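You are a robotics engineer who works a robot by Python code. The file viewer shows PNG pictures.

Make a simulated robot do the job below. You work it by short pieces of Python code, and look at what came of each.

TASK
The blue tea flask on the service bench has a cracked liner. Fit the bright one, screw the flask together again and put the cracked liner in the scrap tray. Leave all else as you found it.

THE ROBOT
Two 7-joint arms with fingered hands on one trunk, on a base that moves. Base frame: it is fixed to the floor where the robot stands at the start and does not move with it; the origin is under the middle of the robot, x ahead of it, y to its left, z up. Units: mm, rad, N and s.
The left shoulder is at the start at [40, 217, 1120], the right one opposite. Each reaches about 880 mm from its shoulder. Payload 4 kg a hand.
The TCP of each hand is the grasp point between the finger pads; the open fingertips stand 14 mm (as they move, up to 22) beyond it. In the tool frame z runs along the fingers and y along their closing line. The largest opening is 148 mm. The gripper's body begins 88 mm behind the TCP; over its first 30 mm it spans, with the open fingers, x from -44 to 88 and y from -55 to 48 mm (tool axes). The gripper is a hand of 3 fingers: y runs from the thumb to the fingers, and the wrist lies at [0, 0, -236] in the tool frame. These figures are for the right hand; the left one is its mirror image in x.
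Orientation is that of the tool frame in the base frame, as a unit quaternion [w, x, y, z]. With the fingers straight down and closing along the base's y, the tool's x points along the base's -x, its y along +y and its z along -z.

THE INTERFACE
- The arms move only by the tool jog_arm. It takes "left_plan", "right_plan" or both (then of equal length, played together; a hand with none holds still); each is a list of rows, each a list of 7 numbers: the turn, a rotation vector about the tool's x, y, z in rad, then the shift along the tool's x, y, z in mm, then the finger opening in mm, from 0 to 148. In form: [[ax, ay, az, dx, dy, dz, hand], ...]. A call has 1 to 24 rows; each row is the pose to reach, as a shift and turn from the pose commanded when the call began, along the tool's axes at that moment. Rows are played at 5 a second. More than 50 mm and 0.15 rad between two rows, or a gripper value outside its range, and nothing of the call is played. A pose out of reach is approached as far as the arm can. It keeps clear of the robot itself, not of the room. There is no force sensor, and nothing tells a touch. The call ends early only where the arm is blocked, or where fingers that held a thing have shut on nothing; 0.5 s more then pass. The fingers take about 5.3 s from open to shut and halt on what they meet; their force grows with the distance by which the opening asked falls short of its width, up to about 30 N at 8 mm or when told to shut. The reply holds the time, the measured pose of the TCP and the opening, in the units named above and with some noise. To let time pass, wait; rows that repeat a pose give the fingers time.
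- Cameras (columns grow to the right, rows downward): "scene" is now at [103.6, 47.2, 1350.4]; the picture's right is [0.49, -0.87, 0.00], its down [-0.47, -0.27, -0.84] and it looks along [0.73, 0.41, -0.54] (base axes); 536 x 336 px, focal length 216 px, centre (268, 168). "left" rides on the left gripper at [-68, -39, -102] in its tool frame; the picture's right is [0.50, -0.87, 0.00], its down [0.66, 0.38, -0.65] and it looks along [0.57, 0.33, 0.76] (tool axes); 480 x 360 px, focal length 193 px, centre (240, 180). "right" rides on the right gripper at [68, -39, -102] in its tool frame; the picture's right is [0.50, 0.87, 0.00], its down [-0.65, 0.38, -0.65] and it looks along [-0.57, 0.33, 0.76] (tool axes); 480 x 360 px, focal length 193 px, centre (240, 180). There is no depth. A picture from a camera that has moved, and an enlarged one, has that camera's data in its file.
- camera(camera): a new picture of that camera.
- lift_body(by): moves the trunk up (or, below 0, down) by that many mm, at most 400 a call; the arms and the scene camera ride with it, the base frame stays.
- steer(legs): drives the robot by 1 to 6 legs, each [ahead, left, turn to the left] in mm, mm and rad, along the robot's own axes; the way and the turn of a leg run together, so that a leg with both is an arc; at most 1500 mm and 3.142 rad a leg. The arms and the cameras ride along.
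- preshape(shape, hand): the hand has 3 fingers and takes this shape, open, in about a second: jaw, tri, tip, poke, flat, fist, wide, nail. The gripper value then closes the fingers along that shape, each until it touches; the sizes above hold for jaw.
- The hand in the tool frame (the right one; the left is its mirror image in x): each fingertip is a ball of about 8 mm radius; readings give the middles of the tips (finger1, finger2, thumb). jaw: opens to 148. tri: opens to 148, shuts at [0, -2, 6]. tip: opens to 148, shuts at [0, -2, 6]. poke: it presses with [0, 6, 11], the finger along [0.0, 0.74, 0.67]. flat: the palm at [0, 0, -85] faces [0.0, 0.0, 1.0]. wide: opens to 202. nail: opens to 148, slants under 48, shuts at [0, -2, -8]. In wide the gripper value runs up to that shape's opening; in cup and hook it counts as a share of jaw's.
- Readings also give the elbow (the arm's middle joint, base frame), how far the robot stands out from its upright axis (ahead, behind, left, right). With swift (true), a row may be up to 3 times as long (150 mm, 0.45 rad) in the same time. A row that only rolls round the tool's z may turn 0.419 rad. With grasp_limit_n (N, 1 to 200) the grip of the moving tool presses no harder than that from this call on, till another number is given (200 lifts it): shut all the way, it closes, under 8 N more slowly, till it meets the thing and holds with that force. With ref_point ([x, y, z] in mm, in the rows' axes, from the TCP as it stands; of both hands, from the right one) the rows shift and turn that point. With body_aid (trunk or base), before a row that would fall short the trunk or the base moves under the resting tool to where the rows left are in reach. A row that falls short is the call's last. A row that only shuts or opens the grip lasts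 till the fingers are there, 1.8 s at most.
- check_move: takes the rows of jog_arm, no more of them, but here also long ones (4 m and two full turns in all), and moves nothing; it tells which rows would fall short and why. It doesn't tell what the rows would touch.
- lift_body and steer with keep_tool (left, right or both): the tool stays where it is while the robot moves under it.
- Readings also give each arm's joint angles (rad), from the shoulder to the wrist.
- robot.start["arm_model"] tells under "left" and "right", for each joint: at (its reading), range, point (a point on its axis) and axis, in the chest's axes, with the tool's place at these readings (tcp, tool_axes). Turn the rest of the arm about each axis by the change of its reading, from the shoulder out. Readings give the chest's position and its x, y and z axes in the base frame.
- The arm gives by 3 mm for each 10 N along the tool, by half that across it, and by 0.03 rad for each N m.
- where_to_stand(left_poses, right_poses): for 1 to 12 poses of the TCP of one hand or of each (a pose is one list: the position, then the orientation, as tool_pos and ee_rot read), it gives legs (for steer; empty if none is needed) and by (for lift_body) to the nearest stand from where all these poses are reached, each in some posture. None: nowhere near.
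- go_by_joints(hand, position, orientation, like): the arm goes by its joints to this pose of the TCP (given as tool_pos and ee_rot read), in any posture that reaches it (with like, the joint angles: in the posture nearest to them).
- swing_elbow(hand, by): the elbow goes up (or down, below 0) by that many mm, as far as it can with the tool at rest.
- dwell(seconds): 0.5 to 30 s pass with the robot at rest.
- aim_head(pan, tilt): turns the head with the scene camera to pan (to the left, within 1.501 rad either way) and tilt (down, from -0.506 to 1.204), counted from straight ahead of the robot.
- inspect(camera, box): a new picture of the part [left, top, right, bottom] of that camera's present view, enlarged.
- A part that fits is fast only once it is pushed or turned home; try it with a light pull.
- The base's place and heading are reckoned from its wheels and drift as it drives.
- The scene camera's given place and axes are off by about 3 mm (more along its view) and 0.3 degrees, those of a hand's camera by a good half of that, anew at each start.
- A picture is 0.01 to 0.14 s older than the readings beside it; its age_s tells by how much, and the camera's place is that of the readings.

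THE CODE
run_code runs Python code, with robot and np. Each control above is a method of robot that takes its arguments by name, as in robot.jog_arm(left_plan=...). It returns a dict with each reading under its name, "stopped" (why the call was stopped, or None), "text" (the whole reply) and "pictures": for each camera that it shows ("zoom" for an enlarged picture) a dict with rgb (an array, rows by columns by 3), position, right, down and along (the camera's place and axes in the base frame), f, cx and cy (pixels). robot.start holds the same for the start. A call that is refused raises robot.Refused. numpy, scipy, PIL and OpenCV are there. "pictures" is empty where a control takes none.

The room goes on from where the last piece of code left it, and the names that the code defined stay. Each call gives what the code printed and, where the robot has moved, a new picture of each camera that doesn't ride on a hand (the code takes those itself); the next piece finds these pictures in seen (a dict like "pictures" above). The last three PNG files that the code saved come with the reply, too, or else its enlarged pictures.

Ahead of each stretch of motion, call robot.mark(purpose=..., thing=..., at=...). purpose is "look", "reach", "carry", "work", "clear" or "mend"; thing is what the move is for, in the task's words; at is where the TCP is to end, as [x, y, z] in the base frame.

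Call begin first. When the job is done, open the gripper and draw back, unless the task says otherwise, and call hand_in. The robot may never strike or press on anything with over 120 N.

Request:
begin()

```text
The code runs in /workdir/runs/start0.
time: 0.0
left_tool_pos: [395.2, 429.1, 1169.0]
left_ee_rot: [-0.001, 0.0, 1.0, -0.001]
left_opening: 147.9
left_shape: jaw
left_fingertips: [[-71.3, 41.4, 5.8], [70.9, 41.5, 6.6], [0.3, -82.2, 6.4]]
left_joint angles: [-0.147, 2.463, 0.157, 1.578, -1.271, 1.834, -2.021]
left_elbow: [109.3, 440.5, 1400.5]
right_tool_pos: [502.8, 38.0, 1258.3]
right_ee_rot: [-0.002, 0.001, 1.0, 0.0]
right_opening: 148.1
right_shape: jaw
right_fingertips: [[71.6, 40.7, 4.9], [-71.8, 40.8, 6.2], [0.0, -81.4, 6.1]]
right_joint angles: [2.353, -0.269, -2.142, 0.367, -1.763, 2.731, 1.038]
right_elbow: [297.0, -96.4, 1352.2]
trunk travel left (down, up): [-290.0, 216.0]
robot x, y, heading: [2.3, -2.5, 0.002]
stands out: [585.0, 276.0, 516.0, 282.0]
chest position: [3.9, 2.5, 1119.9]
chest axes: [[1.0, 0.0, -0.0038], [0.0, 1.0, -0.0021], [0.0038, 0.0021, 1.0]]
head pan, tilt: [0.513, 0.569]
at 0 s; pictures: scene
```

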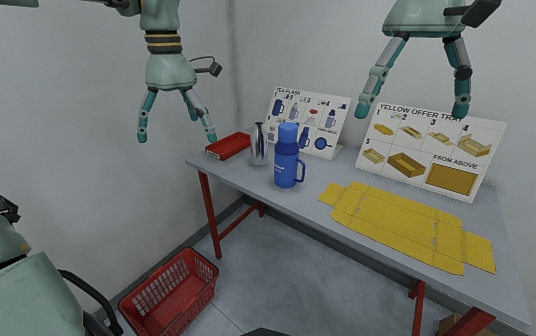

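```python
from PIL import Image
import json
def save(p,name,scale=1):
    im=Image.fromarray(np.asarray(p['rgb']).astype(np.uint8))
    if scale!=1: im=im.resize((int(im.width*scale),int(im.height*scale)),Image.LANCZOS)
    im.save(name)
r=robot.inspect(camera='scene',box=[260,80,356,165]); print(r['text']); save(r['pictures']['zoom'],'a.png')
r=robot.inspect(camera='scene',box=[195,110,325,200]); save(r['pictures']['zoom'],'b.png')
print({k:v for k,v in r['pictures']['zoom'].items() if k!='rgb'})
print(robot.start['arm_model'])
print(robot.start.keys())
```

```text
3.95 times; it has an f, cx and cy of its own
{'position': array([ 103.6,   47.2, 1350.4]), 'right': array([ 0.4915, -0.8709,  0.    ]), 'down': array([-0.4721, -0.2664, -0.8403]), 'along': array([ 0.7318,  0.413 , -0.5421]), 'f': 807.1, 'cx': 297.9, 'cy': 216.5, 'age_s': 0.125}
{'left': {'at': [-0.14643, 2.46249, 0.15778, 1.57795, -1.2713, 1.83469, -2.02196], 'range': [[-1.15192, 2.96706], [-0.40143, 2.56563], [-2.56563, 2.56563], [0.03491, 2.51327], [-2.86234, 2.86234], [-2.86234, 2.86234], [-3.00197, 3.00197]], 'point': [[35.8, 144.0, 1.3], [35.8, 214.2, 1.4], [47.9, 282.8, 85.9], [106.0, 439.3, 281.9], [197.6, 446.9, 300.8], [384.8, 423.0, 291.6], [385.1, 423.1, 236.6]], 'axis': [[0.0, -1.0, -0.0021], [0.9898, 0.0003, -0.1423], [-0.1107, -0.6265, -0.7715], [0.0674, 0.7698, -0.6347], [-0.9908, 0.1267, 0.0485], [-0.3809, 0.7777, 0.5001], [-0.0066, -0.0031, 1.0]], 'slides': [False, False, False, False, False, False, False], 'tcp': [386.3, 423.7, 55.9], 'tool_axes': [[-1.0, -0.0001, -0.0066], [-0.0001, 1.0, 0.0032], [0.0066, 0.0031, -1.0]]}, 'right': {'at': [2.35235, -0.26808, -2.14117, 0.36669, -1.76348, 2.73179, 1.03795], 'range': [[-1.15192, 2.96706], [-0.40143, 2.56563], [-2.56563, 2.56563], [0.03491, 2.51327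], [-2.86234, 2.86234], [-2.86234, 2.86234], [-3.00197, 3.00197]], 'point': [[35.8, -148.8, 0.6], [35.8, -218.9, 0.5], [110.5, -190.1, 75.3], [291.6, -98.3, 233.6], [356.4, -70.5, 295.5], [491.8, 31.0, 379.4], [492.1, 31.3, 324.4]], 'axis': [[0.0, -1.0, -0.0021], [0.7071, 0.0015, -0.7071], [0.6819, 0.2635, 0.6824], [-0.6963, 0.5196, 0.4952], [0.7169, 0.5374, 0.4442], [0.444, 0.7473, -0.4945], [0.0063, 0.0039, -1.0]], 'slides': [False, False, False, False, False, False, False], 'tcp': [493.3, 32.0, 143.7], 'tool_axes': [[-1.0, 0.0012, -0.0063], [0.0012, 1.0, 0.0039], [0.0063, 0.0039, -1.0]]}}
dict_keys(['stopped', 'text', 'time', 'left_tool_pos', 'left_ee_rot', 'left_opening', 'left_shape', 'left_fingertips', 'left_joint angles', 'left_elbow', 'right_tool_pos', 'right_ee_rot', 'right_opening', 'right_shape', 'right_fingertips', 'right_joint angles', 'right_elbow', 'trunk travel left (down, up)', 'robot x, y, heading', 'stands out', 'chest position', 'chest axes', 'head pan, tilt', 'pictures', 'arm_model'])
at 0 s; pictures: a.png, b.png
```

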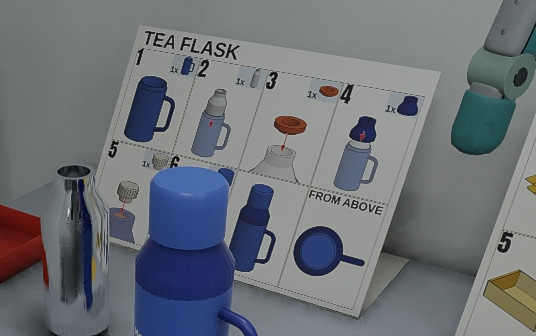

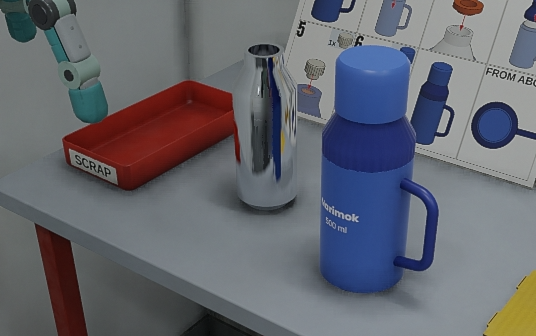

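```python
r=robot.inspect(camera='scene',box=[266,88,316,126]); print(r['text']); save(r['pictures']['zoom'],'a.png',2)
r=robot.inspect(camera='scene',box=[300,92,350,134]); save(r['pictures']['zoom'],'b.png',2)
r=robot.inspect(camera='scene',box=[260,115,320,155]); save(r['pictures']['zoom'],'c.png',2)
```

```text
8.84 times; it has an f, cx and cy of its own
at 0 s; pictures: a.png, b.png, c.png
```

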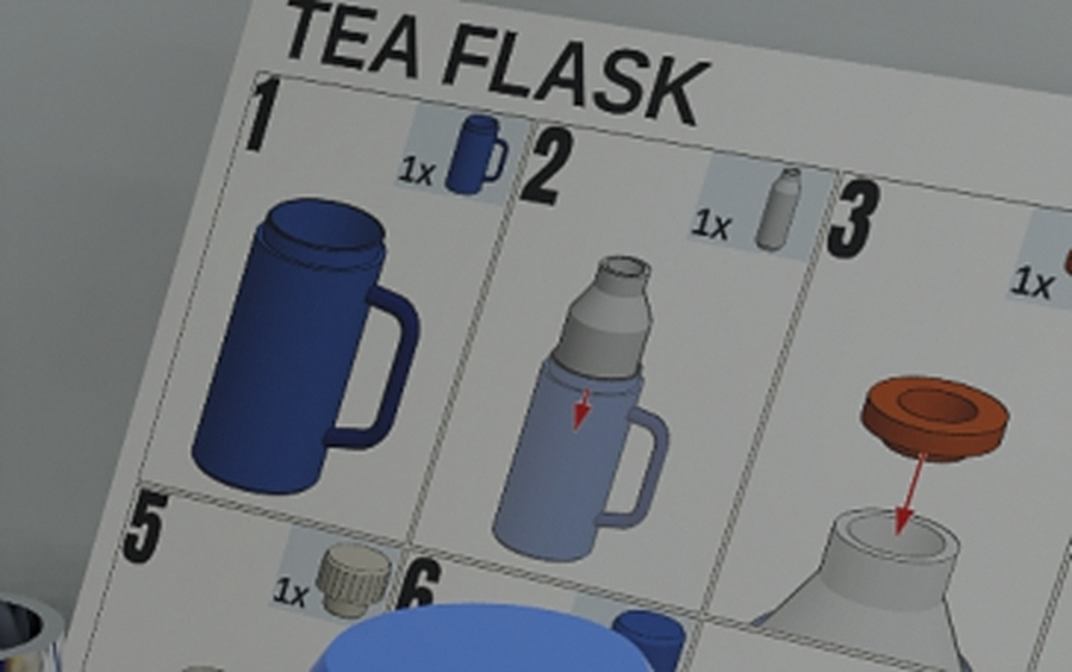

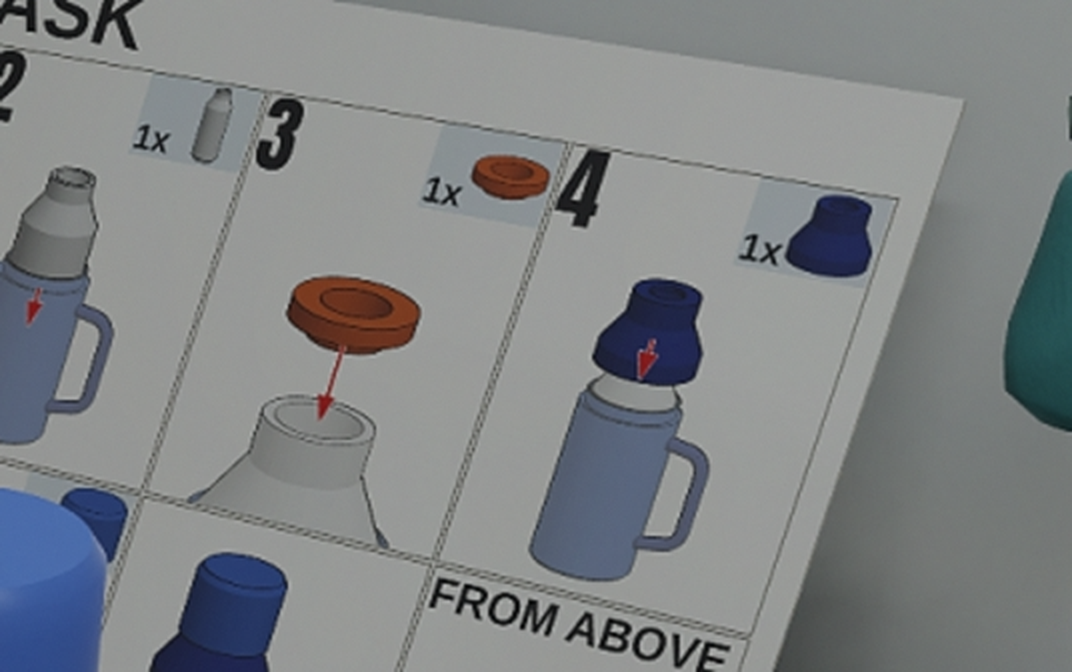

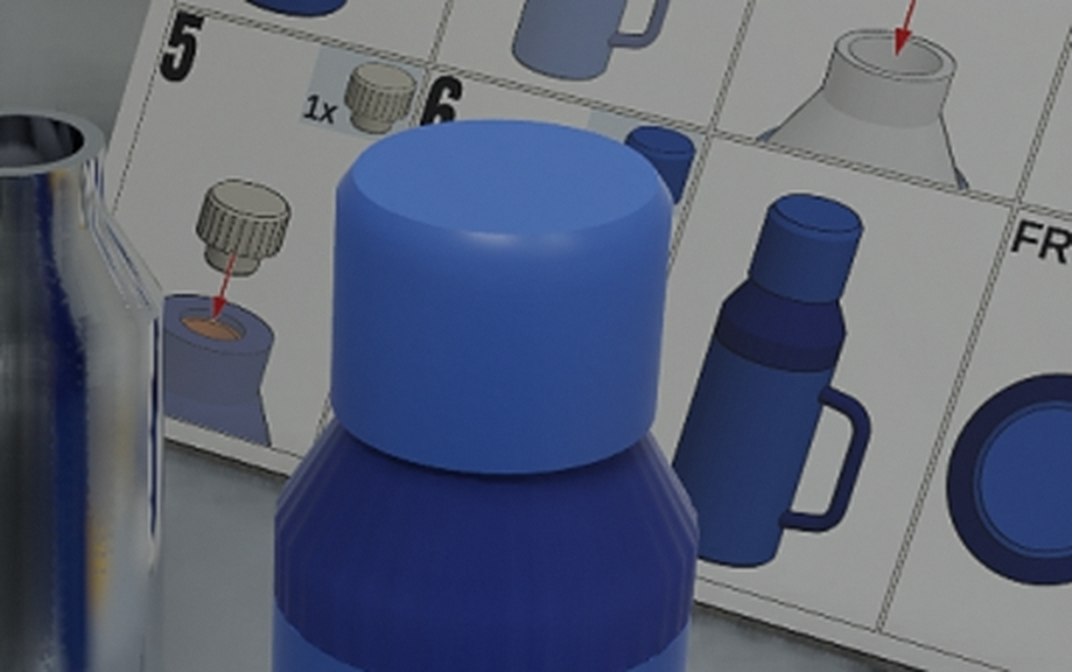

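```python
P0={}
for c in ['scene','left','right']:
    r=robot.camera(camera=c); P0[c]=r['pictures'][c]; save(P0[c],c+'.png',2)
    print({k:v for k,v in P0[c].items() if k!='rgb'})
```

```text
{'position': array([ 103.6,   47.2, 1350.4]), 'right': array([ 0.4915, -0.8709,  0.    ]), 'down': array([-0.4721, -0.2664, -0.8403]), 'along': array([ 0.7318,  0.413 , -0.5421]), 'f': 216.2, 'cx': 268.0, 'cy': 168.0, 'age_s': 0.125}
{'position': array([ 462.2,  388.9, 1271. ]), 'right': array([-0.4993, -0.8665,  0.0017]), 'down': array([-0.6554,  0.3788,  0.6533]), 'along': array([-0.5668,  0.3251, -0.7571]), 'f': 192.8, 'cx': 240.0, 'cy': 180.0, 'age_s': 0.125}
{'position': array([ 4.3470e+02, -9.0000e-01,  1.3607e+03]), 'right': array([-4.980e-01,  8.671e-01,  6.000e-04]), 'down': array([0.657 , 0.3769, 0.6529]), 'along': array([ 0.566 ,  0.3255, -0.7574]), 'f': 192.8, 'cx': 240.0, 'cy': 180.0, 'age_s': 0.103}
at 0 s; pictures: scene.png, left.png, right.png
```

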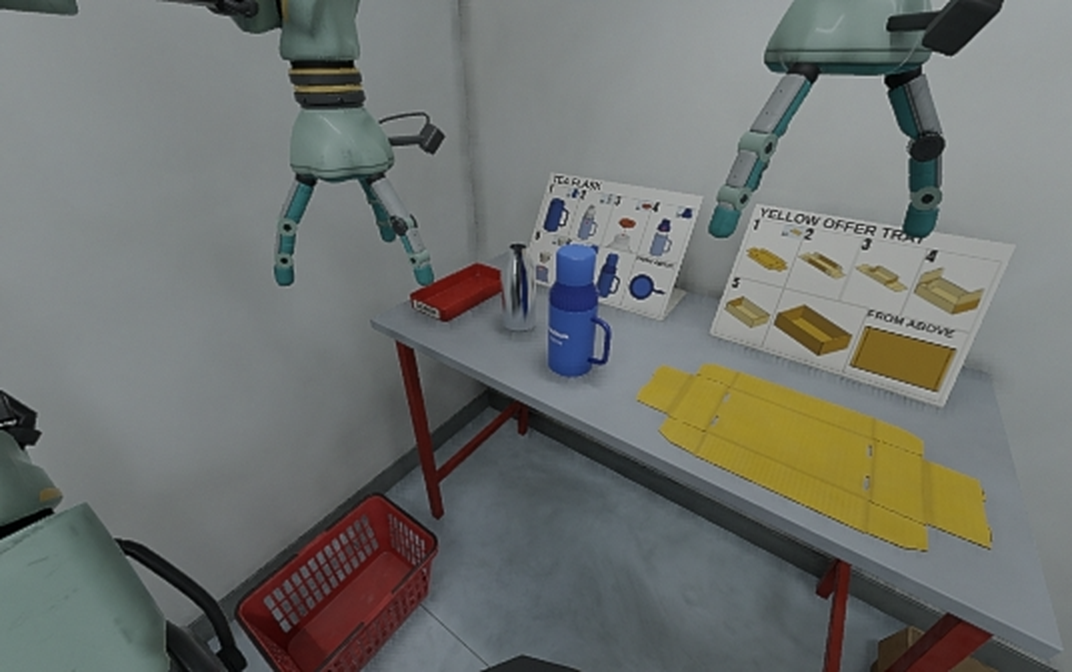

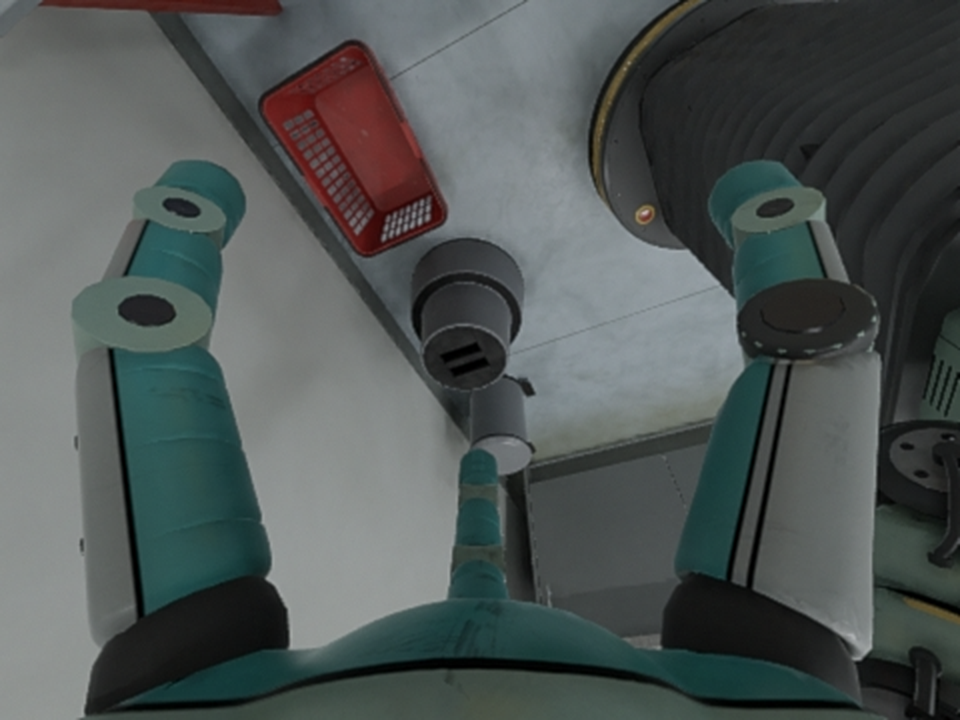

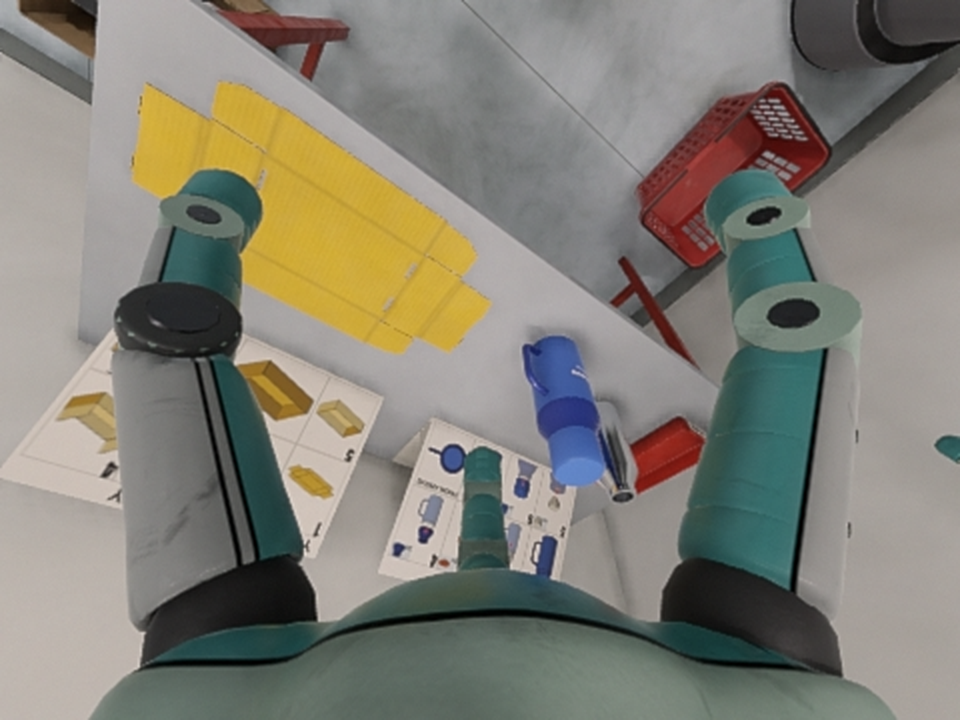

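```python
def zoom(c,box,name=None,scale=1):
    r=robot.inspect(camera=c,box=[int(b) for b in box]); p=r['pictures']['zoom']
    if name: save(p,name,scale)
    return p
def ray(p,u,v):
    d=np.array(p['along'])+np.array(p['right'])*(u-p['cx'])/p['f']+np.array(p['down'])*(v-p['cy'])/p['f']
    return np.array(p['position'],float),d/np.linalg.norm(d)
def proj(p,X):
    X=np.asarray(X,float)-p['position']
    z=X@p['along']
    return np.stack([p['cx']+p['f']*(X@p['right'])/z,p['cy']+p['f']*(X@p['down'])/z],-1)
def onz(p,u,v,z):
    o,d=ray(p,u,v); return o+d*(z-o[2])/d[2]
def tri(*obs):
    A=np.zeros((3,3));b=np.zeros(3);R=[]
    for p,u,v in obs:
        o,d=ray(p,u,v);M=np.eye(3)-np.outer(d,d);A+=M;b+=M@o;R.append((M,o))
    X=np.linalg.solve(A,b)
    return X,[round(float(np.linalg.norm(M@(X-o))),1) for M,o in R]
np.set_printoptions(precision=3,suppress=True,linewidth=160)
Z1=zoom('scene',[235,112,325,196],'a.png',2)
Z2=zoom('right',[245,155,365,260],'b.png',2)
print(Z1['rgb'].shape,Z2['rgb'].shape)
s,rr=P0['scene'],P0['right']
for a,b in [((928,549),(218,81)),((992,546),(146,83)),((638,398),(492,304)),((660,366),(449,352)),((664,320),(432,418)),((710,334),(384,397))]:
    print(tri((s,a[0]/2,a[1]/2),(rr,b[0]/2,b[1]/2)))
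```

```text
(336, 536, 3) (360, 480, 3)
(array([ 620.661, -231.974,  827.486]), [1.3, 1.3])
(array([ 661.23 , -300.306,  831.6  ]), [0.8, 0.8])
(array([717.312, 182.286, 830.148]), [2.1, 2.1])
(array([856.819, 176.392, 811.699]), [0.7, 0.7])
(array([1020.268,  218.201,  828.17 ]), [2.3, 2.3])
(array([1015.868,  110.639,  823.896]), [1.1, 1.1])
at 0 s; pictures: a.png, b.png
```

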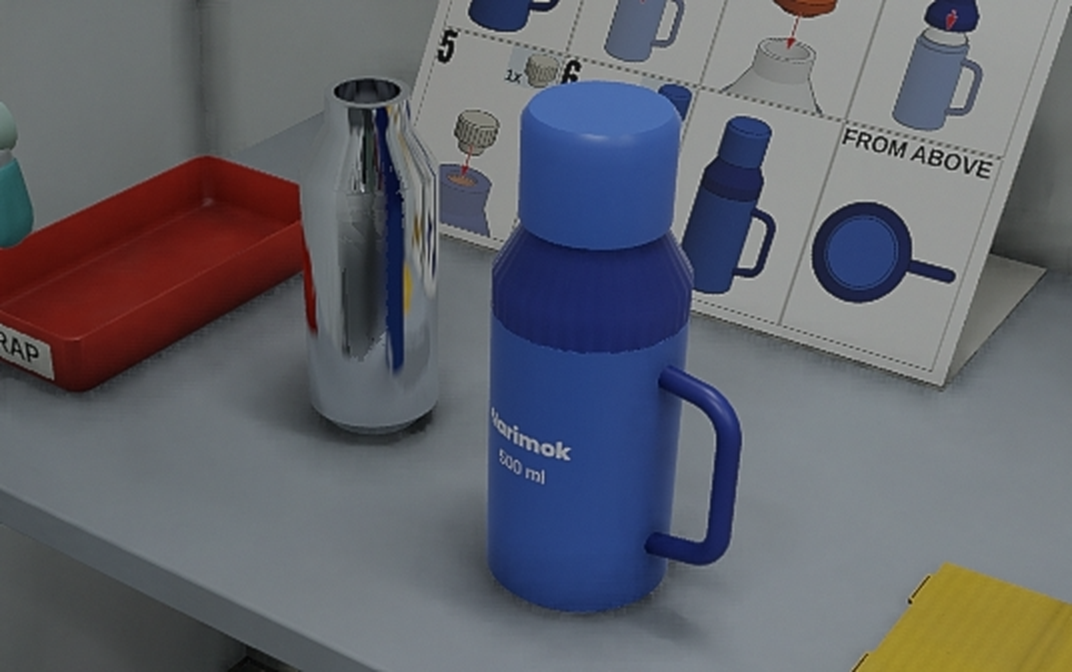

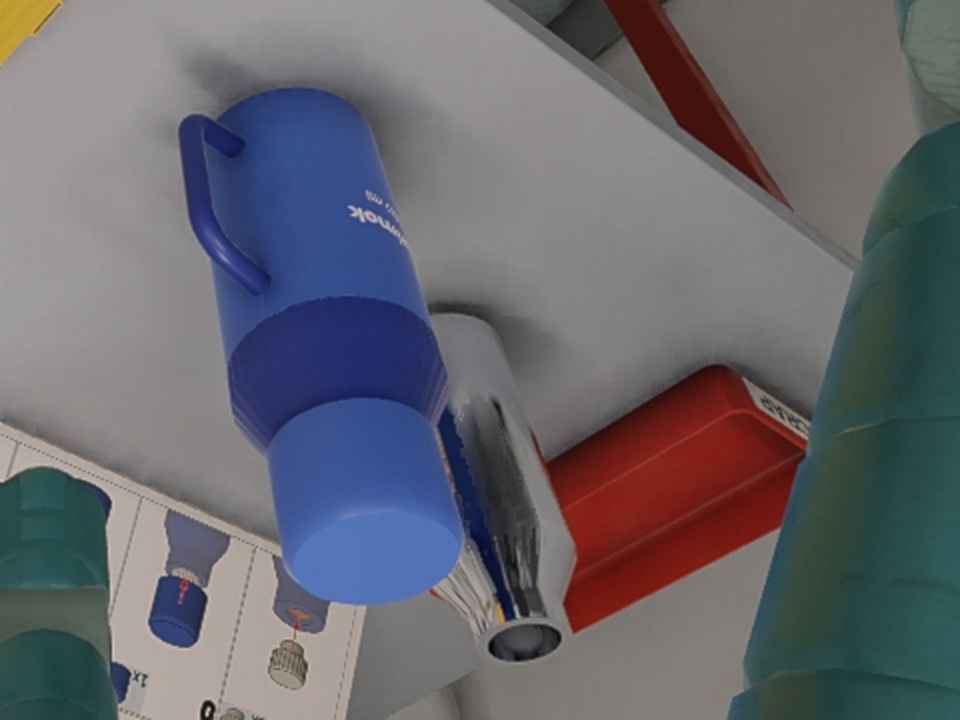

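```python
def T(a,b): return tri((Z1,a[0]/2,a[1]/2),(Z2,b[0]/2,b[1]/2))
print('cup top',T((600,108),(372,555)))
print('liner top',T((368,93),(521,641)))
print('handle low',T((655,545),(234,146)))
print('handle up',T((667,376),(258,283)))
print('k',T((568,457),(350,209)))
zt=828
print('edge',onz(s,371/2,321/2,zt),onz(s,1060/2,655/2,zt),onz(s,990/2,372/2,zt),onz(s,420/2,295/2,zt))
print('edge r',onz(rr,200/2,0,zt),onz(rr,720/2,385/2,zt))
print('tray',onz(Z1,80/2,392/2,zt), onz(Z2,722/2,365/2,zt))
print('tray rim',T((75,340),(745,408)))
for uv in [(410,297),(441,309),(477,264),(503,270)]: print(onz(s,uv[0]/2,uv[1]/2,zt+32))
print('card',onz(Z1,943/2,385/2,zt),onz(Z1,440/2,238/2,zt))
print('basket',[onz(s,u/2,v/2,230) for u,v in [(380,493),(440,540),(238,603)]])
l=P0['left']
print(tri((s,380/2,493/2),(l,260/2,100/2)),tri((s,440/2,540/2),(l,360/2,42/2)))
print('leg',onz(s,438/2,517/2,0), 'wall',onz(s,380/2,485/2,0),onz(s,490/2,410/2,0))
print('bin',onz(l,468/2,238/2,0),onz(l,524/2,290/2,0))
print('base',[onz(l,u/2,v/2,150) for u,v in [(590,150),(620,225),(670,10)]])
```

```text
cup top (array([ 759.935,  337.895, 1066.663]), [0.7, 0.7])
liner top (array([ 834.94 ,  504.131, 1017.642]), [1.9, 1.9])
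handle low (array([747.154, 291.671, 856.551]), [1.4, 1.4])
handle up (array([747.97 , 292.484, 950.525]), [0.9, 0.9])
k (array([715.144, 325.408, 914.871]), [1.3, 1.3])
edge [674.554 815.671 828.   ] [ 543.778 -329.948  828.   ] [1135.108 -399.685  828.   ] [831.929 806.242 828.   ]
edge r [ 557.119 -256.466  828.   ] [657.29  662.183 828.   ]
tray [757.785 658.885 828.   ] [759.353 668.91  828.   ]
tray rim (array([751.894, 653.29 , 869.929]), [2.6, 2.6])
[767.366 773.693 860.   ]
[757.922 669.152 860.   ]
[1010.004  749.782  860.   ]
[1011.724  663.552  860.   ]
card [1014.554  220.243  828.   ] [1040.342  575.856  828.   ]
basket [array([610.189, 880.981, 230.   ]), array([581.046, 621.009, 230.   ]), array([210.844, 943.445, 230.   ])]
(array([599.531, 867.049, 251.264]), [2.0, 2.0]) (array([564.448, 605.8  , 264.43 ]), [3.1, 3.1])
leg [742.337 800.88    0.   ] wall [ 739.78  1078.932    0.   ] [1282.345  952.952    0.   ]
bin [  8.71  695.118   0.   ] [-270.631  617.49     0.   ]
base [array([107.178, 259.525, 150.   ]), array([-127.907,  249.948,  150.   ]), array([281.134,  18.609, 150.   ])]
at 0 s; pictures: none, as the robot has not moved
```

```python
H1=zoom('scene',[120,40,240,150],'a.png',2)
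H2=zoom('scene',[340,0,510,125],'b.png',2)
Z3=zoom('scene',[262,118,318,194],'c.png',3)
```

```text
at 0 s; pictures: a.png, b.png, c.png
```

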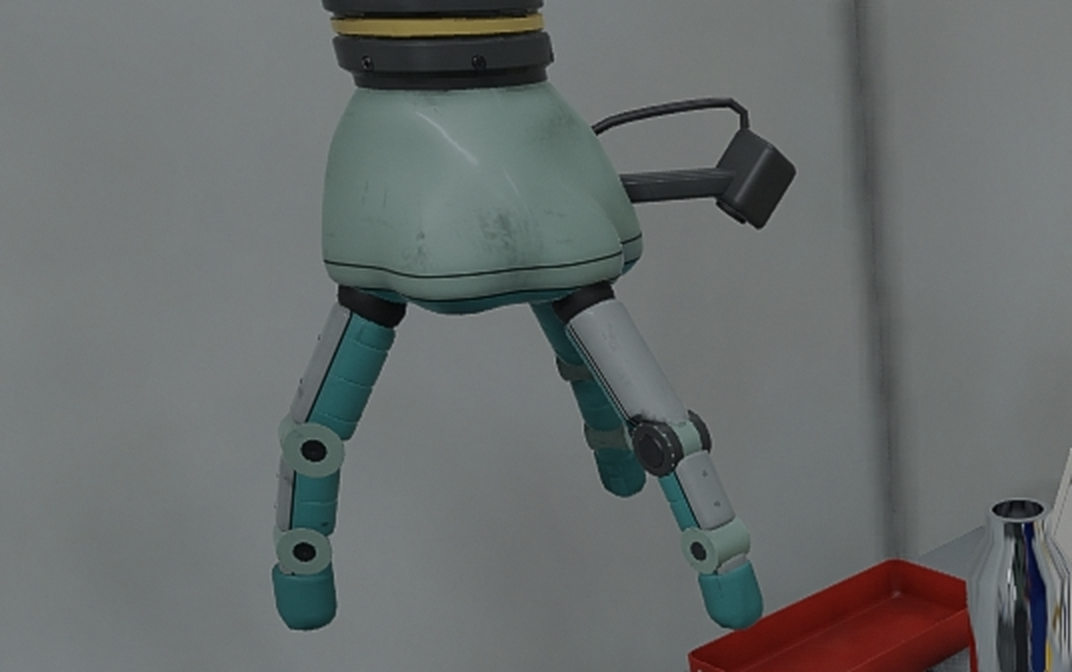

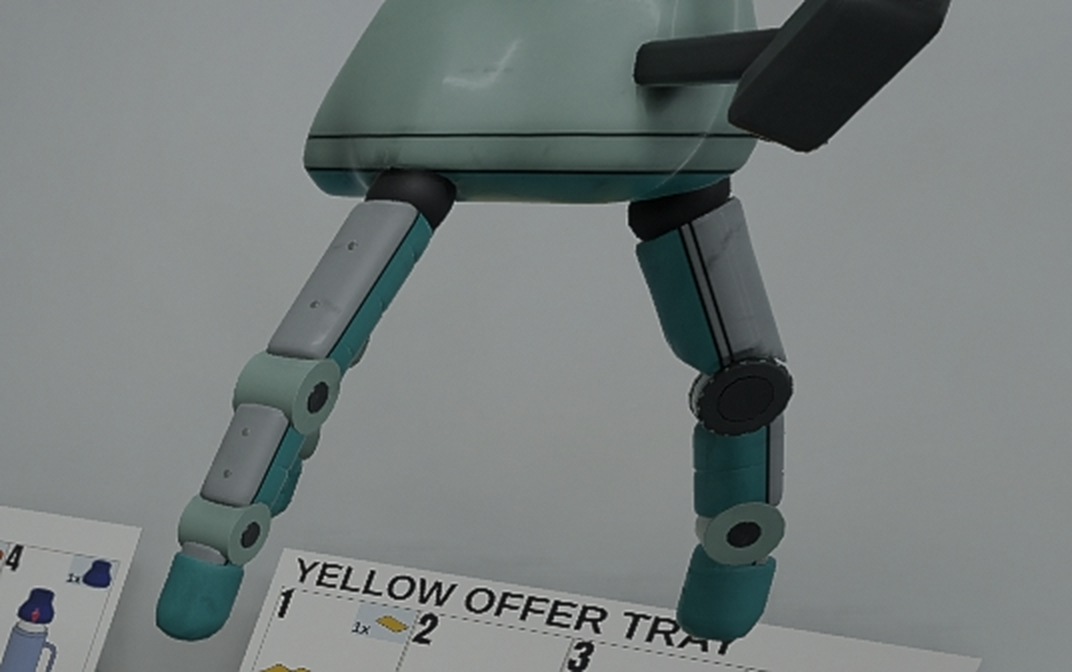

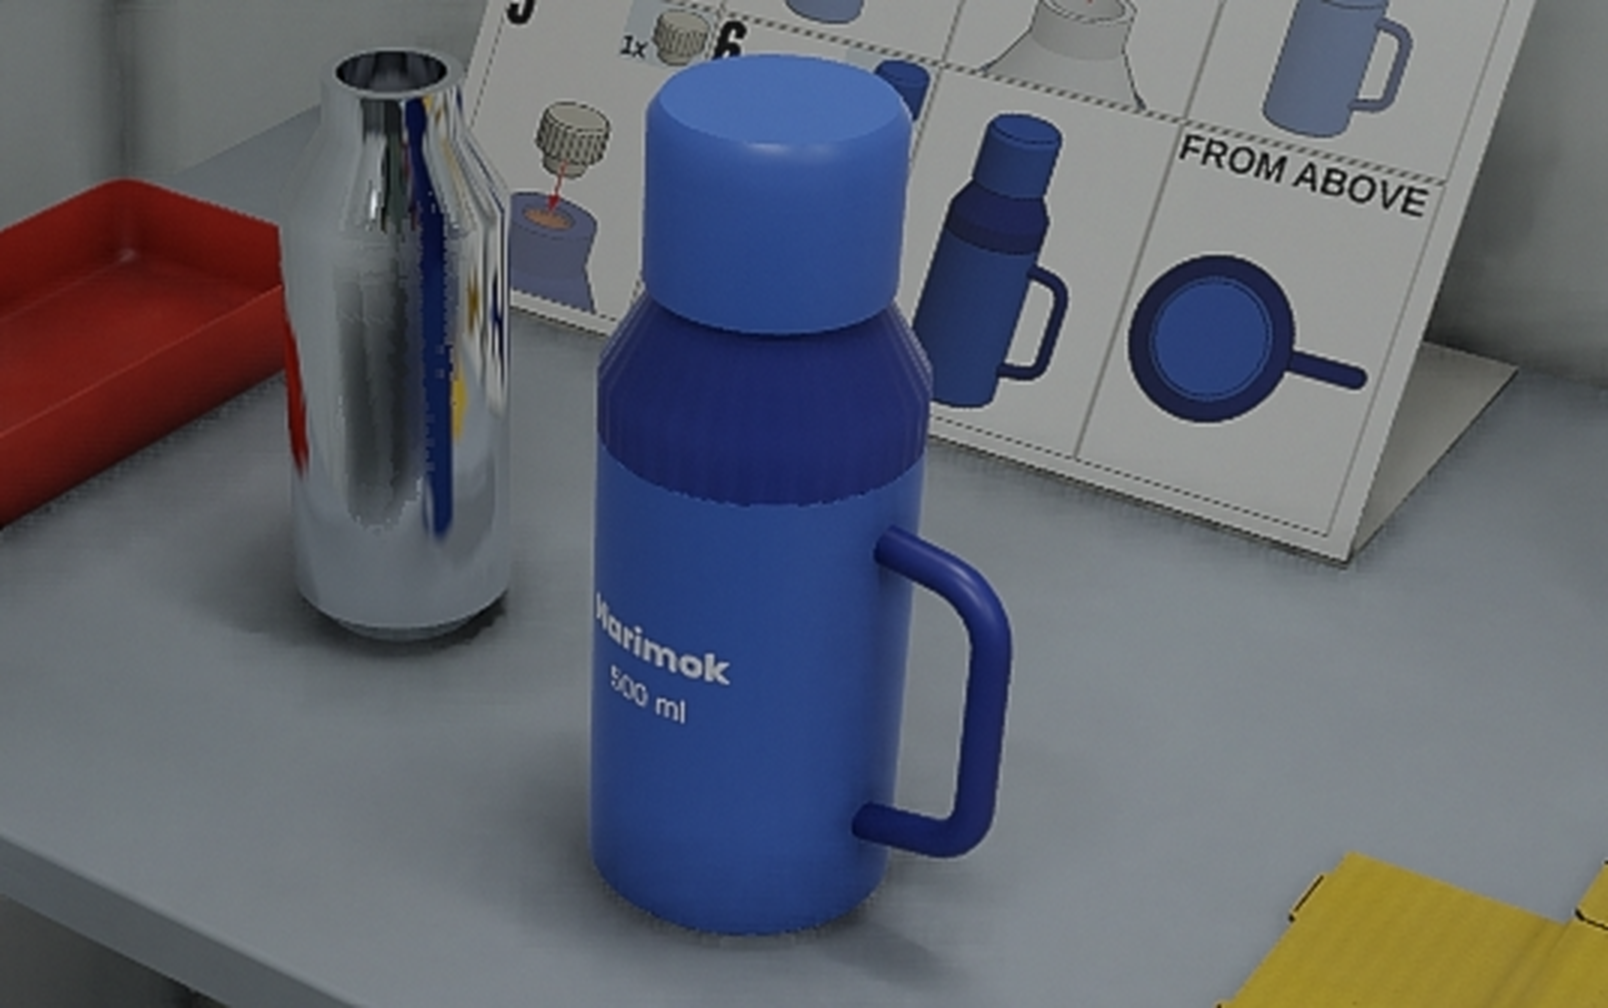

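```python
def sil(p,u,v,ax):
    o,d=ray(p,u,v); a=np.array(ax[:2])-o[:2]; t=a@d[:2]/(d[:2]@d[:2]); X=o+t*d
    n=np.array([-d[1],d[0]]);n/=np.linalg.norm(n)
    return round(float((X[:2]-ax[:2])@n),1),round(float(X[2]),1)
def oncyl(p,u,v,ax,r):
    o,d=ray(p,u,v); a=o[:2]-np.array(ax[:2]); A=d[:2]@d[:2];B=2*a@d[:2];C=a@a-r*r
    t=(-B-np.sqrt(max(B*B-4*A*C,0)))/2/A
    return o+t*d
F=np.array([760,338.5])
for n,uv in dict(cupL=(646,130),cupR=(912,130),cupL2=(643,270),cupR2=(899,280),shL=(598,372),shR=(932,385),seamL=(597,435),seamR=(924,452),botL=(590,850),botR=(889,865)).items():
    print(n,sil(Z3,uv[0]/3,uv[1]/3,F))
print('seam',oncyl(Z3,760/3,506/3,F,46),'bottom',oncyl(Z3,740/3,936/3,F,45),'cup low',oncyl(Z3,770/3,334/3,F,34.5))
L=np.array([834,505.7])
for n,uv in dict(nL=(322,75),nR=(462,75),n2L=(322,125),sL=(278,232),sR=(508,215),bL=(297,585),bR=(509,585),inL=(336,72),inR=(447,72)).items():
    print(n,sil(Z3,uv[0]/3,uv[1]/3,L))
# hand
from scipy.spatial.transform import Rotation as Rot
def Rq(q): return Rot.from_quat([q[1],q[2],q[3],q[0]]).as_matrix()
def qR(R):
    q=Rot.from_matrix(R).as_quat(); return [float(q[3]),float(q[0]),float(q[1]),float(q[2])]
st=robot.start
Rl=Rq(st['left_ee_rot']);pl=np.array(st['left_tool_pos'])
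def onplane(p,u,v,X0,n):
    o,d=ray(p,u,v); return o+d*((X0-o)@n)/(d@n)
e=Rl@np.array([.866,.5,0]); n=np.cross(e,Rl[:,2])
for uv in [(372,303),(308,445),(302,548),(305,603),(305,630),(404,312),(340,295)]:
    X=onplane(H1,uv[0]/2,uv[1]/2,pl,n)-pl; print(uv,round(X@e,1),round(X@Rl[:,2],1))
hd=np.array([747.5-760,292-338.5,0]);hd/=np.linalg.norm(hd)
for uv in [(990,650),(978,800),(1010,650),(968,660),(885,545),(862,820)]:
    X=onplane(Z3,uv[0]/3,uv[1]/3,np.array([760,338.5,0]),np.cross(hd,[0,0,1])); print(uv,round((X-[760,338.5,0])@hd,1),round(X[2],1))
print(tri((Z3,975/3,835/3),(Z2,192/2,126/2)))
```

```text
cupL (33.4, 1056.7)
cupR (-36.6, 1059.6)
cupL2 (33.2, 1016.0)
cupR2 (-36.4, 1016.3)
shL (45.0, 985.0)
shR (-47.7, 985.7)
seamL (44.9, 965.1)
seamR (-47.1, 964.6)
botL (44.8, 819.3)
botR (-47.6, 820.4)
seam [718.788 318.065 969.072] bottom [720.127 317.64  822.153] cup low [ 729.417  322.533 1014.511]
nL (19.7, 1016.2)
nR (-24.5, 1015.5)
n2L (20.3, 999.5)
sL (35.8, 963.4)
sR (-39.0, 967.9)
bL (35.1, 829.3)
bR (-39.2, 827.4)
inL (15.2, 1017.1)
inR (-19.8, 1016.5)
(372, 303) 33.0 -84.1
(308, 445) 62.3 -44.0
(302, 548) 73.2 -11.5
(305, 603) 77.6 7.1
(305, 630) 80.3 16.4
(404, 312) 24.7 -80.4
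(340, 295) 41.2 -87.4
(990, 650) 85.0 932.0
(978, 800) 86.4 882.7
(1010, 650) 91.3 934.8
(968, 660) 78.3 925.7
(885, 545) 47.4 949.5
(862, 820) 47.2 855.9
(array([736.162, 256.402, 873.255]), [2.5, 2.5])
at 0 s; pictures: none, as the robot has not moved
```

```python
from scipy.optimize import least_squares
AM=robot.start['arm_model']
def fk(side,q):
    m=AM[side];R=np.eye(3);t=np.zeros(3);pts=[]
    for i in range(7):
        p=np.array(m['point'][i]);a=np.array(m['axis'][i]);a=a/np.linalg.norm(a)
        pts.append(R@p+t)
        Ri=Rot.from_rotvec(a*(q[i]-m['at'][i])).as_matrix()
        t=R@(p-Ri@p)+t;R=R@Ri
    return R@np.array(m['tcp'])+t,R@np.array(m['tool_axes']).T,np.array(pts)
def Rz(a): return Rot.from_rotvec([0,0,a]).as_matrix()
DOWN=np.diag([-1.,1,-1])
def Rside(alpha,pitch=0,up=1):
    z=np.array([-np.cos(alpha)*np.cos(pitch),-np.sin(alpha)*np.cos(pitch),-np.sin(pitch)])
    x=np.array([0,0,1.])*up; x-=z*(x@z); x/=np.linalg.norm(x)
    return np.stack([x,np.cross(z,x),z],1)
def ik(side,p,R,q0,C,Rc,w=1.0):
    rg=np.array(AM[side]['range']);pc=Rc.T@(np.array(p)-C);Rt=Rc.T@R
    def f(q):
        a,b,_=fk(side,q)
        return np.r_[a-pc,300*Rot.from_matrix(Rt.T@b).as_rotvec(),w*(q-q0)]
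    s_=least_squares(f,np.clip(q0,rg[:,0]+.02,rg[:,1]-.02),bounds=(rg[:,0]+.01,rg[:,1]-.01))
    pts=fk(side,s_.x)[2]@Rc.T+C
    return s_.x,np.linalg.norm(s_.fun[:6]),pts
C=np.array([325,280,1240.]);Rc=Rz(0.1)
q=np.array(st['left_joint angles'])
for n,p in dict(up=(760,338,1180),cup=(760,338,1040),sh=(760,338,980),liner=(834,505,1012),linerup=(834,505,1180),put=(700,470,850),put2=(700,580,850),tray=(850,712,1015),traylow=(880,712,870)).items():
    qq,e,pts=ik('left',p,DOWN,q,C,Rc);print(n,qq,round(e,1),pts[3].round())
rng=np.random.default_rng(0)
for al in [-110,-125]:
  for k in range(6):
    q0=np.array(st['right_joint angles']) if k==0 else np.r_[0,0.5,0,1.5,rng.uniform(-2,2,3)]
    qq,e,pts=ik('right',(738,256,910),Rside(np.radians(al),0.1),q0,C,Rc);print(al,qq,round(e,1),pts[3].round(),pts[5].round())
```

```text
up [-1.142  2.556  1.547  1.96  -1.708  1.738 -0.822] 90.7 [ 612.  702. 1376.]
cup [-1.142  2.556  1.183  2.094 -1.699  1.281 -0.618] 99.9 [ 615.  704. 1366.]
sh [-1.142  2.556  1.027  2.133 -1.729  1.092 -0.538] 116.4 [ 615.  706. 1361.]
liner [-1.142  2.556  0.939  1.725 -1.615  1.296 -1.074] 31.0 [ 615.  707. 1359.]
linerup [-1.142  2.556  1.424  1.523 -1.896  2.027 -1.417] 15.6 [ 613.  702. 1372.]
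put [-1.142  2.556  0.533  2.201 -1.951  0.724 -0.342] 80.7 [ 614.  714. 1349.]
put2 [-1.142  2.556  0.335  2.067 -1.86   0.598 -0.502] 26.3 [ 612.  718. 1346.]
tray [-1.042  2.554  0.429  1.278 -1.13   1.208 -1.802] 0.0 [ 600.  716. 1376.]
traylow [-1.142  2.556  0.281  1.438 -1.009  0.709 -1.6  ] 71.1 [ 611.  720. 1345.]
-110 [ 0.71   0.167 -1.187  0.045 -0.825  2.088  1.597] 182.0 [632.  58. 972.] [810.  13. 762.]
-110 [ 0.044  0.671 -0.539  1.965 -1.431  0.564 -2.992] 0.1 [ 444. -143.  946.] [658.  36. 934.]
-110 [ 0.23   0.831 -0.869  1.964 -0.895  0.29   2.992] 0.0 [ 487. -179.  988.] [658.  36. 933.]
-110 [ 0.62   0.942 -1.434  1.965  0.744  0.288  1.474] 0.0 [ 552. -196. 1048.] [658.  36. 934.]
-110 [ 0.342  0.883 -1.039  1.965  2.852 -0.215 -0.461] 0.0 [ 508. -188. 1008.] [658.  36. 934.]
-110 [-0.087  0.064  0.134  1.965  1.88  -1.521  0.812] 0.0 [385.  39. 875.] [658.  36. 934.]
-125 [ 0.585  0.119 -1.006  0.045 -0.659  1.953  1.491] 211.2 [600.  70. 945.] [748.  38. 711.]
-125 [ 0.025  0.732 -0.737  2.106  0.398 -0.133  1.78 ] 0.0 [ 436. -158.  955.] [603.  64. 933.]
-125 [-0.109  0.581 -0.491  2.106 -2.083  0.338 -2.349] 0.0 [ 395. -122.  926.] [604.  64. 934.]
-125 [ 0.049  0.75  -0.774  2.106  0.131 -0.125  2.054] 0.0 [ 442. -162.  960.] [603.  64. 933.]
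-125 [ 0.026  0.732 -0.737  2.106  0.396 -0.133  1.781] 0.0 [ 436. -159.  956.] [603.  64. 934.]
-125 [-0.133  0.539 -0.439  2.106  1.293 -0.399  0.907] 0.0 [ 386. -111.  919.] [603.  64. 934.]
at 0 s; pictures: none, as the robot has not moved
```

```python
def ikq(side,p,R,q0,C,Rc,fix=None,n=60):
    rg=np.array(AM[side]['range']);pc=Rc.T@(np.array(p,float)-C);Rt=Rc.T@R;q=np.array(q0,float)
    for it in range(n):
        a,b,_=fk(side,q)
        e=np.r_[pc-a,300*Rot.from_matrix(Rt@b.T).as_rotvec()]
        if np.linalg.norm(e)<0.2: break
        J=np.zeros((6,7))
        for i in range(7):
            d=q.copy();d[i]+=1e-4;a2,b2,_=fk(side,d)
            J[:,i]=np.r_[a2-a,300*Rot.from_matrix(b2@b.T).as_rotvec()]/1e-4
        if fix is not None: J[:,fix]=0
        dq=J.T@np.linalg.solve(J@J.T+100*np.eye(6),e)
        dq*=min(1,0.2/np.abs(dq).max())
        q=np.clip(q+dq,rg[:,0],rg[:,1])
    return q,np.linalg.norm(e),fk(side,q)[2]@Rc.T+C
print(fk('left',st['left_joint angles'])[0],fk('left',np.zeros(7)))
for C,h in [(np.array([290,270,1300.]),0.05)]:
  Rc=Rz(h)
  for n,p in dict(up=(760,338,1180),cup=(760,338,1040),sh=(760,338,980),liner=(834,505,1012),put=(700,470,850),tray=(850,712,1015)).items():
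    out=[]
    for k in range(40):
        rg=np.array(AM['left']['range']);q0=rng.uniform(rg[:,0],rg[:,1])
        qq,e,pts=ikq('left',p,DOWN,q0,C,Rc,n=45)
        if e<1 and qq[5]>0: out.append((pts[3][2],qq,pts[3].round()))
    out.sort(key=lambda t:t[0])
    for o in out: print(n,o[1],o[2])
```

```text
[386.355 423.837  55.643] (array([  39.037,  216.068, -877.321]), array([[-0.   ,  1.   ,  0.004],
       [ 1.   ,  0.   ,  0.002],
       [ 0.002,  0.004, -1.   ]]), array([[  35.8  ,  144.   ,    1.3  ],
       [  35.807,  214.2  ,    1.401],
       [  36.179,  214.438, -108.109],
       [  67.152,  214.997, -363.695],
       [  37.354,  215.153, -452.676],
       [  38.081,  215.538, -641.618],
       [  38.362,  215.691, -696.618]]))
up [ 1.596  0.3   -1.235  1.661 -2.462  2.459 -1.198] [ 667.  584. 1322.]
up [ 1.691  0.325 -1.376  1.661 -2.234  2.244 -1.062] [ 662.  592. 1351.]
up [ 2.06   0.297 -1.92   1.661 -1.593  1.621 -0.875] [ 630.  581. 1462.]
up [ 2.089  0.286 -1.964  1.661 -1.544  1.576 -0.876] [ 627.  578. 1470.]
up [ 2.436 -0.003 -2.566  1.66  -0.743  1.07  -1.158] [ 571.  480. 1564.]
cup [ 1.216  0.289 -1.149  1.721 -2.84   2.475 -1.279] [ 651.  581. 1190.]
cup [ 1.37   0.336 -1.373  1.721 -2.477  2.139 -1.007] [ 659.  596. 1238.]
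cup [ 1.723  0.318 -1.876  1.721 -1.91   1.542 -0.708] [ 663.  590. 1348.]
sh [ 0.947  0.204 -0.932  1.689  2.862  2.788 -1.721] [ 618.  552. 1105.]
sh [ 1.189  0.318 -1.302  1.689 -2.674  2.171 -1.089] [ 644.  589. 1178.]
sh [ 1.332  0.341 -1.51   1.689 -2.413  1.919 -0.9  ] [ 655.  597. 1221.]
sh [ 1.35   0.342 -1.536  1.689 -2.383  1.889 -0.881] [ 656.  597. 1226.]
sh [ 1.43   0.34  -1.65   1.689 -2.258  1.759 -0.803] [ 661.  597. 1251.]
liner [ 1.007  0.419 -0.707  1.463  2.862  2.765 -2.17 ] [ 610.  632. 1140.]
liner [ 1.144  0.526 -0.998  1.463 -2.862  2.355 -1.728] [ 613.  663. 1182.]
liner [ 1.144  0.526 -0.999  1.463 -2.862  2.355 -1.728] [ 613.  663. 1182.]
liner [ 1.163  0.536 -1.034  1.463 -2.812  2.315 -1.691] [ 613.  665. 1187.]
liner [ 1.231  0.566 -1.161  1.463 -2.646  2.183 -1.577] [ 615.  674. 1206.]
liner [ 1.268  0.578 -1.228  1.463 -2.567  2.119 -1.526] [ 616.  677. 1217.]
liner [ 1.275  0.58  -1.24   1.463 -2.553  2.107 -1.517] [ 616.  677. 1219.]
liner [ 1.449  0.606 -1.544  1.463 -2.242  1.837 -1.343] [ 621.  685. 1265.]
liner [ 1.574  0.598 -1.76   1.464 -2.044  1.659 -1.258] [ 624.  683. 1298.]
liner [ 1.698  0.565 -1.981  1.462 -1.844  1.479 -1.2  ] [ 628.  674. 1332.]
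liner [ 1.782  0.527 -2.139  1.462 -1.695  1.35  -1.176] [ 631.  663. 1356.]
liner [ 1.923  0.417 -2.44   1.463 -1.373  1.104 -1.185] [ 637.  632. 1399.]
put [ 0.43   0.378 -0.569  1.846  2.661  2.607 -2.003] [477. 614. 999.]
put [ 0.484  0.447 -0.679  1.846  2.862  2.467 -1.799] [ 487.  636. 1015.]
put [ 0.759  0.632 -1.137  1.846 -2.862  2.002 -1.235] [ 529.  691. 1086.]
put [ 0.779  0.639 -1.167  1.846 -2.836  1.976 -1.208] [ 532.  693. 1091.]
put [ 1.3    0.649 -1.927  1.846 -2.328  1.353 -0.685] [ 599.  699. 1210.]
put [ 1.535  0.531 -2.298  1.847 -2.122  1.016 -0.464] [ 632.  667. 1271.]
tray [1.043 0.139 0.51  1.089 1.423 2.862 2.774] [ 636.  567. 1144.]
tray [1.043 0.139 0.51  1.089 1.423 2.862 2.774] [ 636.  567. 1144.]
tray [ 1.028  0.598 -0.449  1.089  2.862  2.562 -2.592] [ 584.  695. 1166.]
tray [ 1.028  0.598 -0.449  1.089  2.862  2.562 -2.592] [ 584.  695. 1166.]
tray [ 1.18   0.745 -0.922  1.089 -2.772  2.192 -2.182] [ 574.  729. 1211.]
tray [ 1.309  0.795 -1.22   1.088 -2.464  1.996 -2.025] [ 572.  740. 1241.]
tray [ 1.714 -0.054  2.092  1.089  0.775  1.422 -2.95 ] [ 679.  510. 1340.]
tray [ 1.865  0.67  -2.493  1.088 -1.311  1.272 -1.826] [ 596.  712. 1366.]
tray [ 1.875  0.659 -2.526  1.088 -1.275  1.254 -1.832] [ 597.  710. 1369.]
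tray [ 1.887  0.645 -2.566  1.088 -1.231  1.234 -1.84 ] [ 599.  707. 1373.]
tray [ 1.887  0.11   2.566  1.088  0.338  1.121 -2.633] [ 663.  559. 1391.]
at 0 s; pictures: none, as the robot has not moved
```

```python
C=np.array([290,270,1250.]);Rc=Rz(0.05)
q0=np.array(st['left_joint angles'])
q1,e,pts=ikq('left',(760,338,1150),DOWN,[1.8,0.33,-1.6,1.7,-2.1,1.9,-0.9],C,Rc);print(q1,e)
for t in np.linspace(0,1,9):
    a,b,pts=fk('left',q0+(q1-q0)*t);print((Rc@a+C).round(),(Rc@b)[:,2],(Rc@pts[3]+C).round())
q0=np.array(st['right_joint angles'])
for g in ([0.1,0.5,-0.5,2.1,-1.5,0.5,-2],[0.3,0.8,-1,2.1,0,0.5,1.5],[0,0.3,-0.2,2.1,1.5,-0.8,1]):
  q1,e,pts=ikq('right',(700,200,930),Rside(np.radians(-125),0.1),g,C,Rc);print(q1,e)
  for t in np.linspace(0,1,7):
    a,b,pts=fk('right',q0+(q1-q0)*t);print((Rc@a+C).round(),(Rc@b)[:,2],(Rc@pts[3]+C).round())
print(robot.where_to_stand(left_poses=[[760,338,1180,0,0,1,0],[760,338,980,0,0,1,0],[834,505,1012,0,0,1,0],[850,712,1015,0,0,1,0],[700,470,850,0,0,1,0]],right_poses=[[738,256,910]+qR(Rside(np.radians(-120),0.1))])['text'])
```

```text
[ 1.866  0.332 -1.571  1.636 -1.954  2.02  -0.978] 0.04867578726255148
[ 655.  713. 1306.] [ 0.006  0.004 -1.   ] [ 374.  714. 1532.]
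[ 605.  787. 1268.] [ 0.102 -0.17  -0.98 ] [ 307.  782. 1467.]
[ 589.  806. 1195.] [ 0.155 -0.362 -0.919] [ 282.  829. 1375.]
[ 613.  772. 1123.] [ 0.141 -0.535 -0.833] [ 307.  851. 1284.]
[ 663.  696. 1079.] [ 0.052 -0.644 -0.764] [ 374.  846. 1216.]
[ 713.  596. 1071.] [-0.076 -0.65  -0.756] [ 466.  814. 1190.]
[ 746.  491. 1090.] [-0.174 -0.534 -0.828] [ 557.  758. 1212.]
[ 758.  402. 1119.] [-0.161 -0.304 -0.939] [ 623.  683. 1273.]
[ 760.  338. 1150.] [ 0. -0. -1.] [ 649.  593. 1356.]
[-0.091  0.693 -0.484  2.109 -1.769  0.323 -2.559] 0.11590119002951978
[ 781.  327. 1394.] [ 0.007  0.003 -1.   ] [ 586.  187. 1484.]
[ 828.  314. 1190.] [-0.239  0.004 -0.971] [ 671.  138. 1376.]
[ 801.  342. 1018.] [-0.372  0.218 -0.902] [ 702.   83. 1239.]
[750. 378. 920.] [-0.38   0.569 -0.729] [ 671.   22. 1104.]
[724. 377. 888.] [-0.168  0.866 -0.472] [586. -43. 999.]
[719. 309. 892.] [ 0.215  0.943 -0.253] [ 468. -108.  948.]
[700. 200. 930.] [ 0.571  0.815 -0.1  ] [ 349. -169.  959.]
[ 0.088  0.865 -0.8    2.109  0.451 -0.025  1.77 ] 0.0059510809599616615
[ 781.  327. 1394.] [ 0.007  0.003 -1.   ] [ 586.  187. 1484.]
[ 796.  346. 1220.] [-0.395  0.222 -0.892] [ 670.  127. 1385.]
[ 752.  389. 1115.] [-0.638  0.563 -0.526] [ 703.   61. 1258.]
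[ 726.  405. 1090.] [-0.535  0.845 -0.009] [ 678.   -8. 1132.]
[ 746.  364. 1071.] [-0.097  0.943  0.319] [ 602.  -79. 1035.]
[ 755.  281. 1010.] [0.37  0.894 0.255] [ 497. -147.  989.]
[700. 200. 930.] [ 0.571  0.815 -0.1  ] [ 394. -208. 1000.]
[-0.203  0.407 -0.159  2.109  1.626 -0.765  0.753] 0.002587994929805011
[ 781.  327. 1394.] [ 0.007  0.003 -1.   ] [ 586.  187. 1484.]
[ 751.  426. 1227.] [-0.508  0.352 -0.786] [ 668.  155. 1369.]
[ 699.  509. 1225.] [-0.7    0.712 -0.051] [ 697.  117. 1229.]
[ 778.  480. 1264.] [-0.181  0.756  0.629] [ 665.   72. 1088.]
[ 884.  369. 1166.] [0.515 0.625 0.587] [576.  21. 974.]
[ 855.  264. 1006.] [0.751 0.638 0.169] [447. -33. 912.]
[700. 200. 930.] [ 0.571  0.815 -0.1  ] [306. -88. 914.]
legs: [[375.0, 225.0, 0.0]]
by: 0.0
at 0 s; pictures: scene
```

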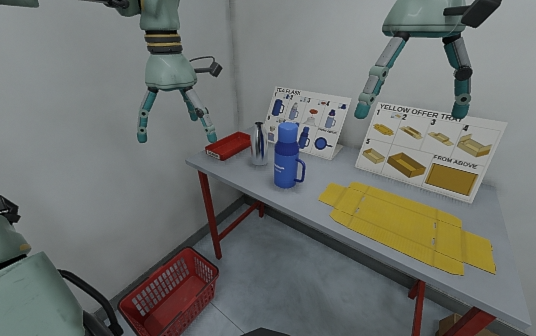

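```python
robot.mark(purpose='reach',thing='blue tea flask',at=[738,256,915])
r=robot.lift_body(by=130); print(r['stopped'])
d=Rz(-0.026)@np.array([293,272,0])
r=robot.steer(legs=[[float(d[0]),float(d[1]),0.048]]); print(r['stopped'])
r=robot.aim_head(pan=0.25,tilt=0.85); print(r['text'])
S=r
P1={}
for c in ['scene','right','left']:
    P1[c]=robot.camera(camera=c)['pictures'][c]; save(P1[c],c+'.png',2)
```

```text
None
None
time: 6.8
left_tool_pos: [673.5, 713.1, 1299.7]
left_ee_rot: [-0.002, -0.022, 1.0, -0.001]
left_opening: 147.9
left_shape: jaw
left_fingertips: [[-71.3, 41.4, 5.8], [70.9, 41.5, 6.6], [0.3, -82.2, 6.4]]
left_joint angles: [-0.145, 2.459, 0.157, 1.581, -1.272, 1.834, -2.019]
left_elbow: [389.0, 713.9, 1531.5]
right_tool_pos: [798.7, 324.9, 1387.8]
right_ee_rot: [-0.001, -0.021, 1.0, -0.001]
right_opening: 148.1
right_shape: jaw
right_fingertips: [[71.6, 40.7, 4.9], [-71.8, 40.8, 6.2], [0.0, -81.4, 6.1]]
right_joint angles: [2.353, -0.262, -2.122, 0.38, -1.772, 2.724, 1.054]
right_elbow: [597.3, 178.5, 1482.3]
trunk travel left (down, up): [-421.0, 85.0]
robot x, y, heading: [297.2, 264.2, 0.045]
stands out: [585.0, 276.0, 518.0, 282.0]
chest position: [301.3, 269.6, 1250.3]
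chest axes: [[0.999, 0.0438, -0.0038], [-0.0438, 0.999, -0.0022], [0.0037, 0.0023, 1.0]]
head pan, tilt: [0.248, 0.848]
at 7 s; pictures: scene, scene.png, right.png, left.png
```

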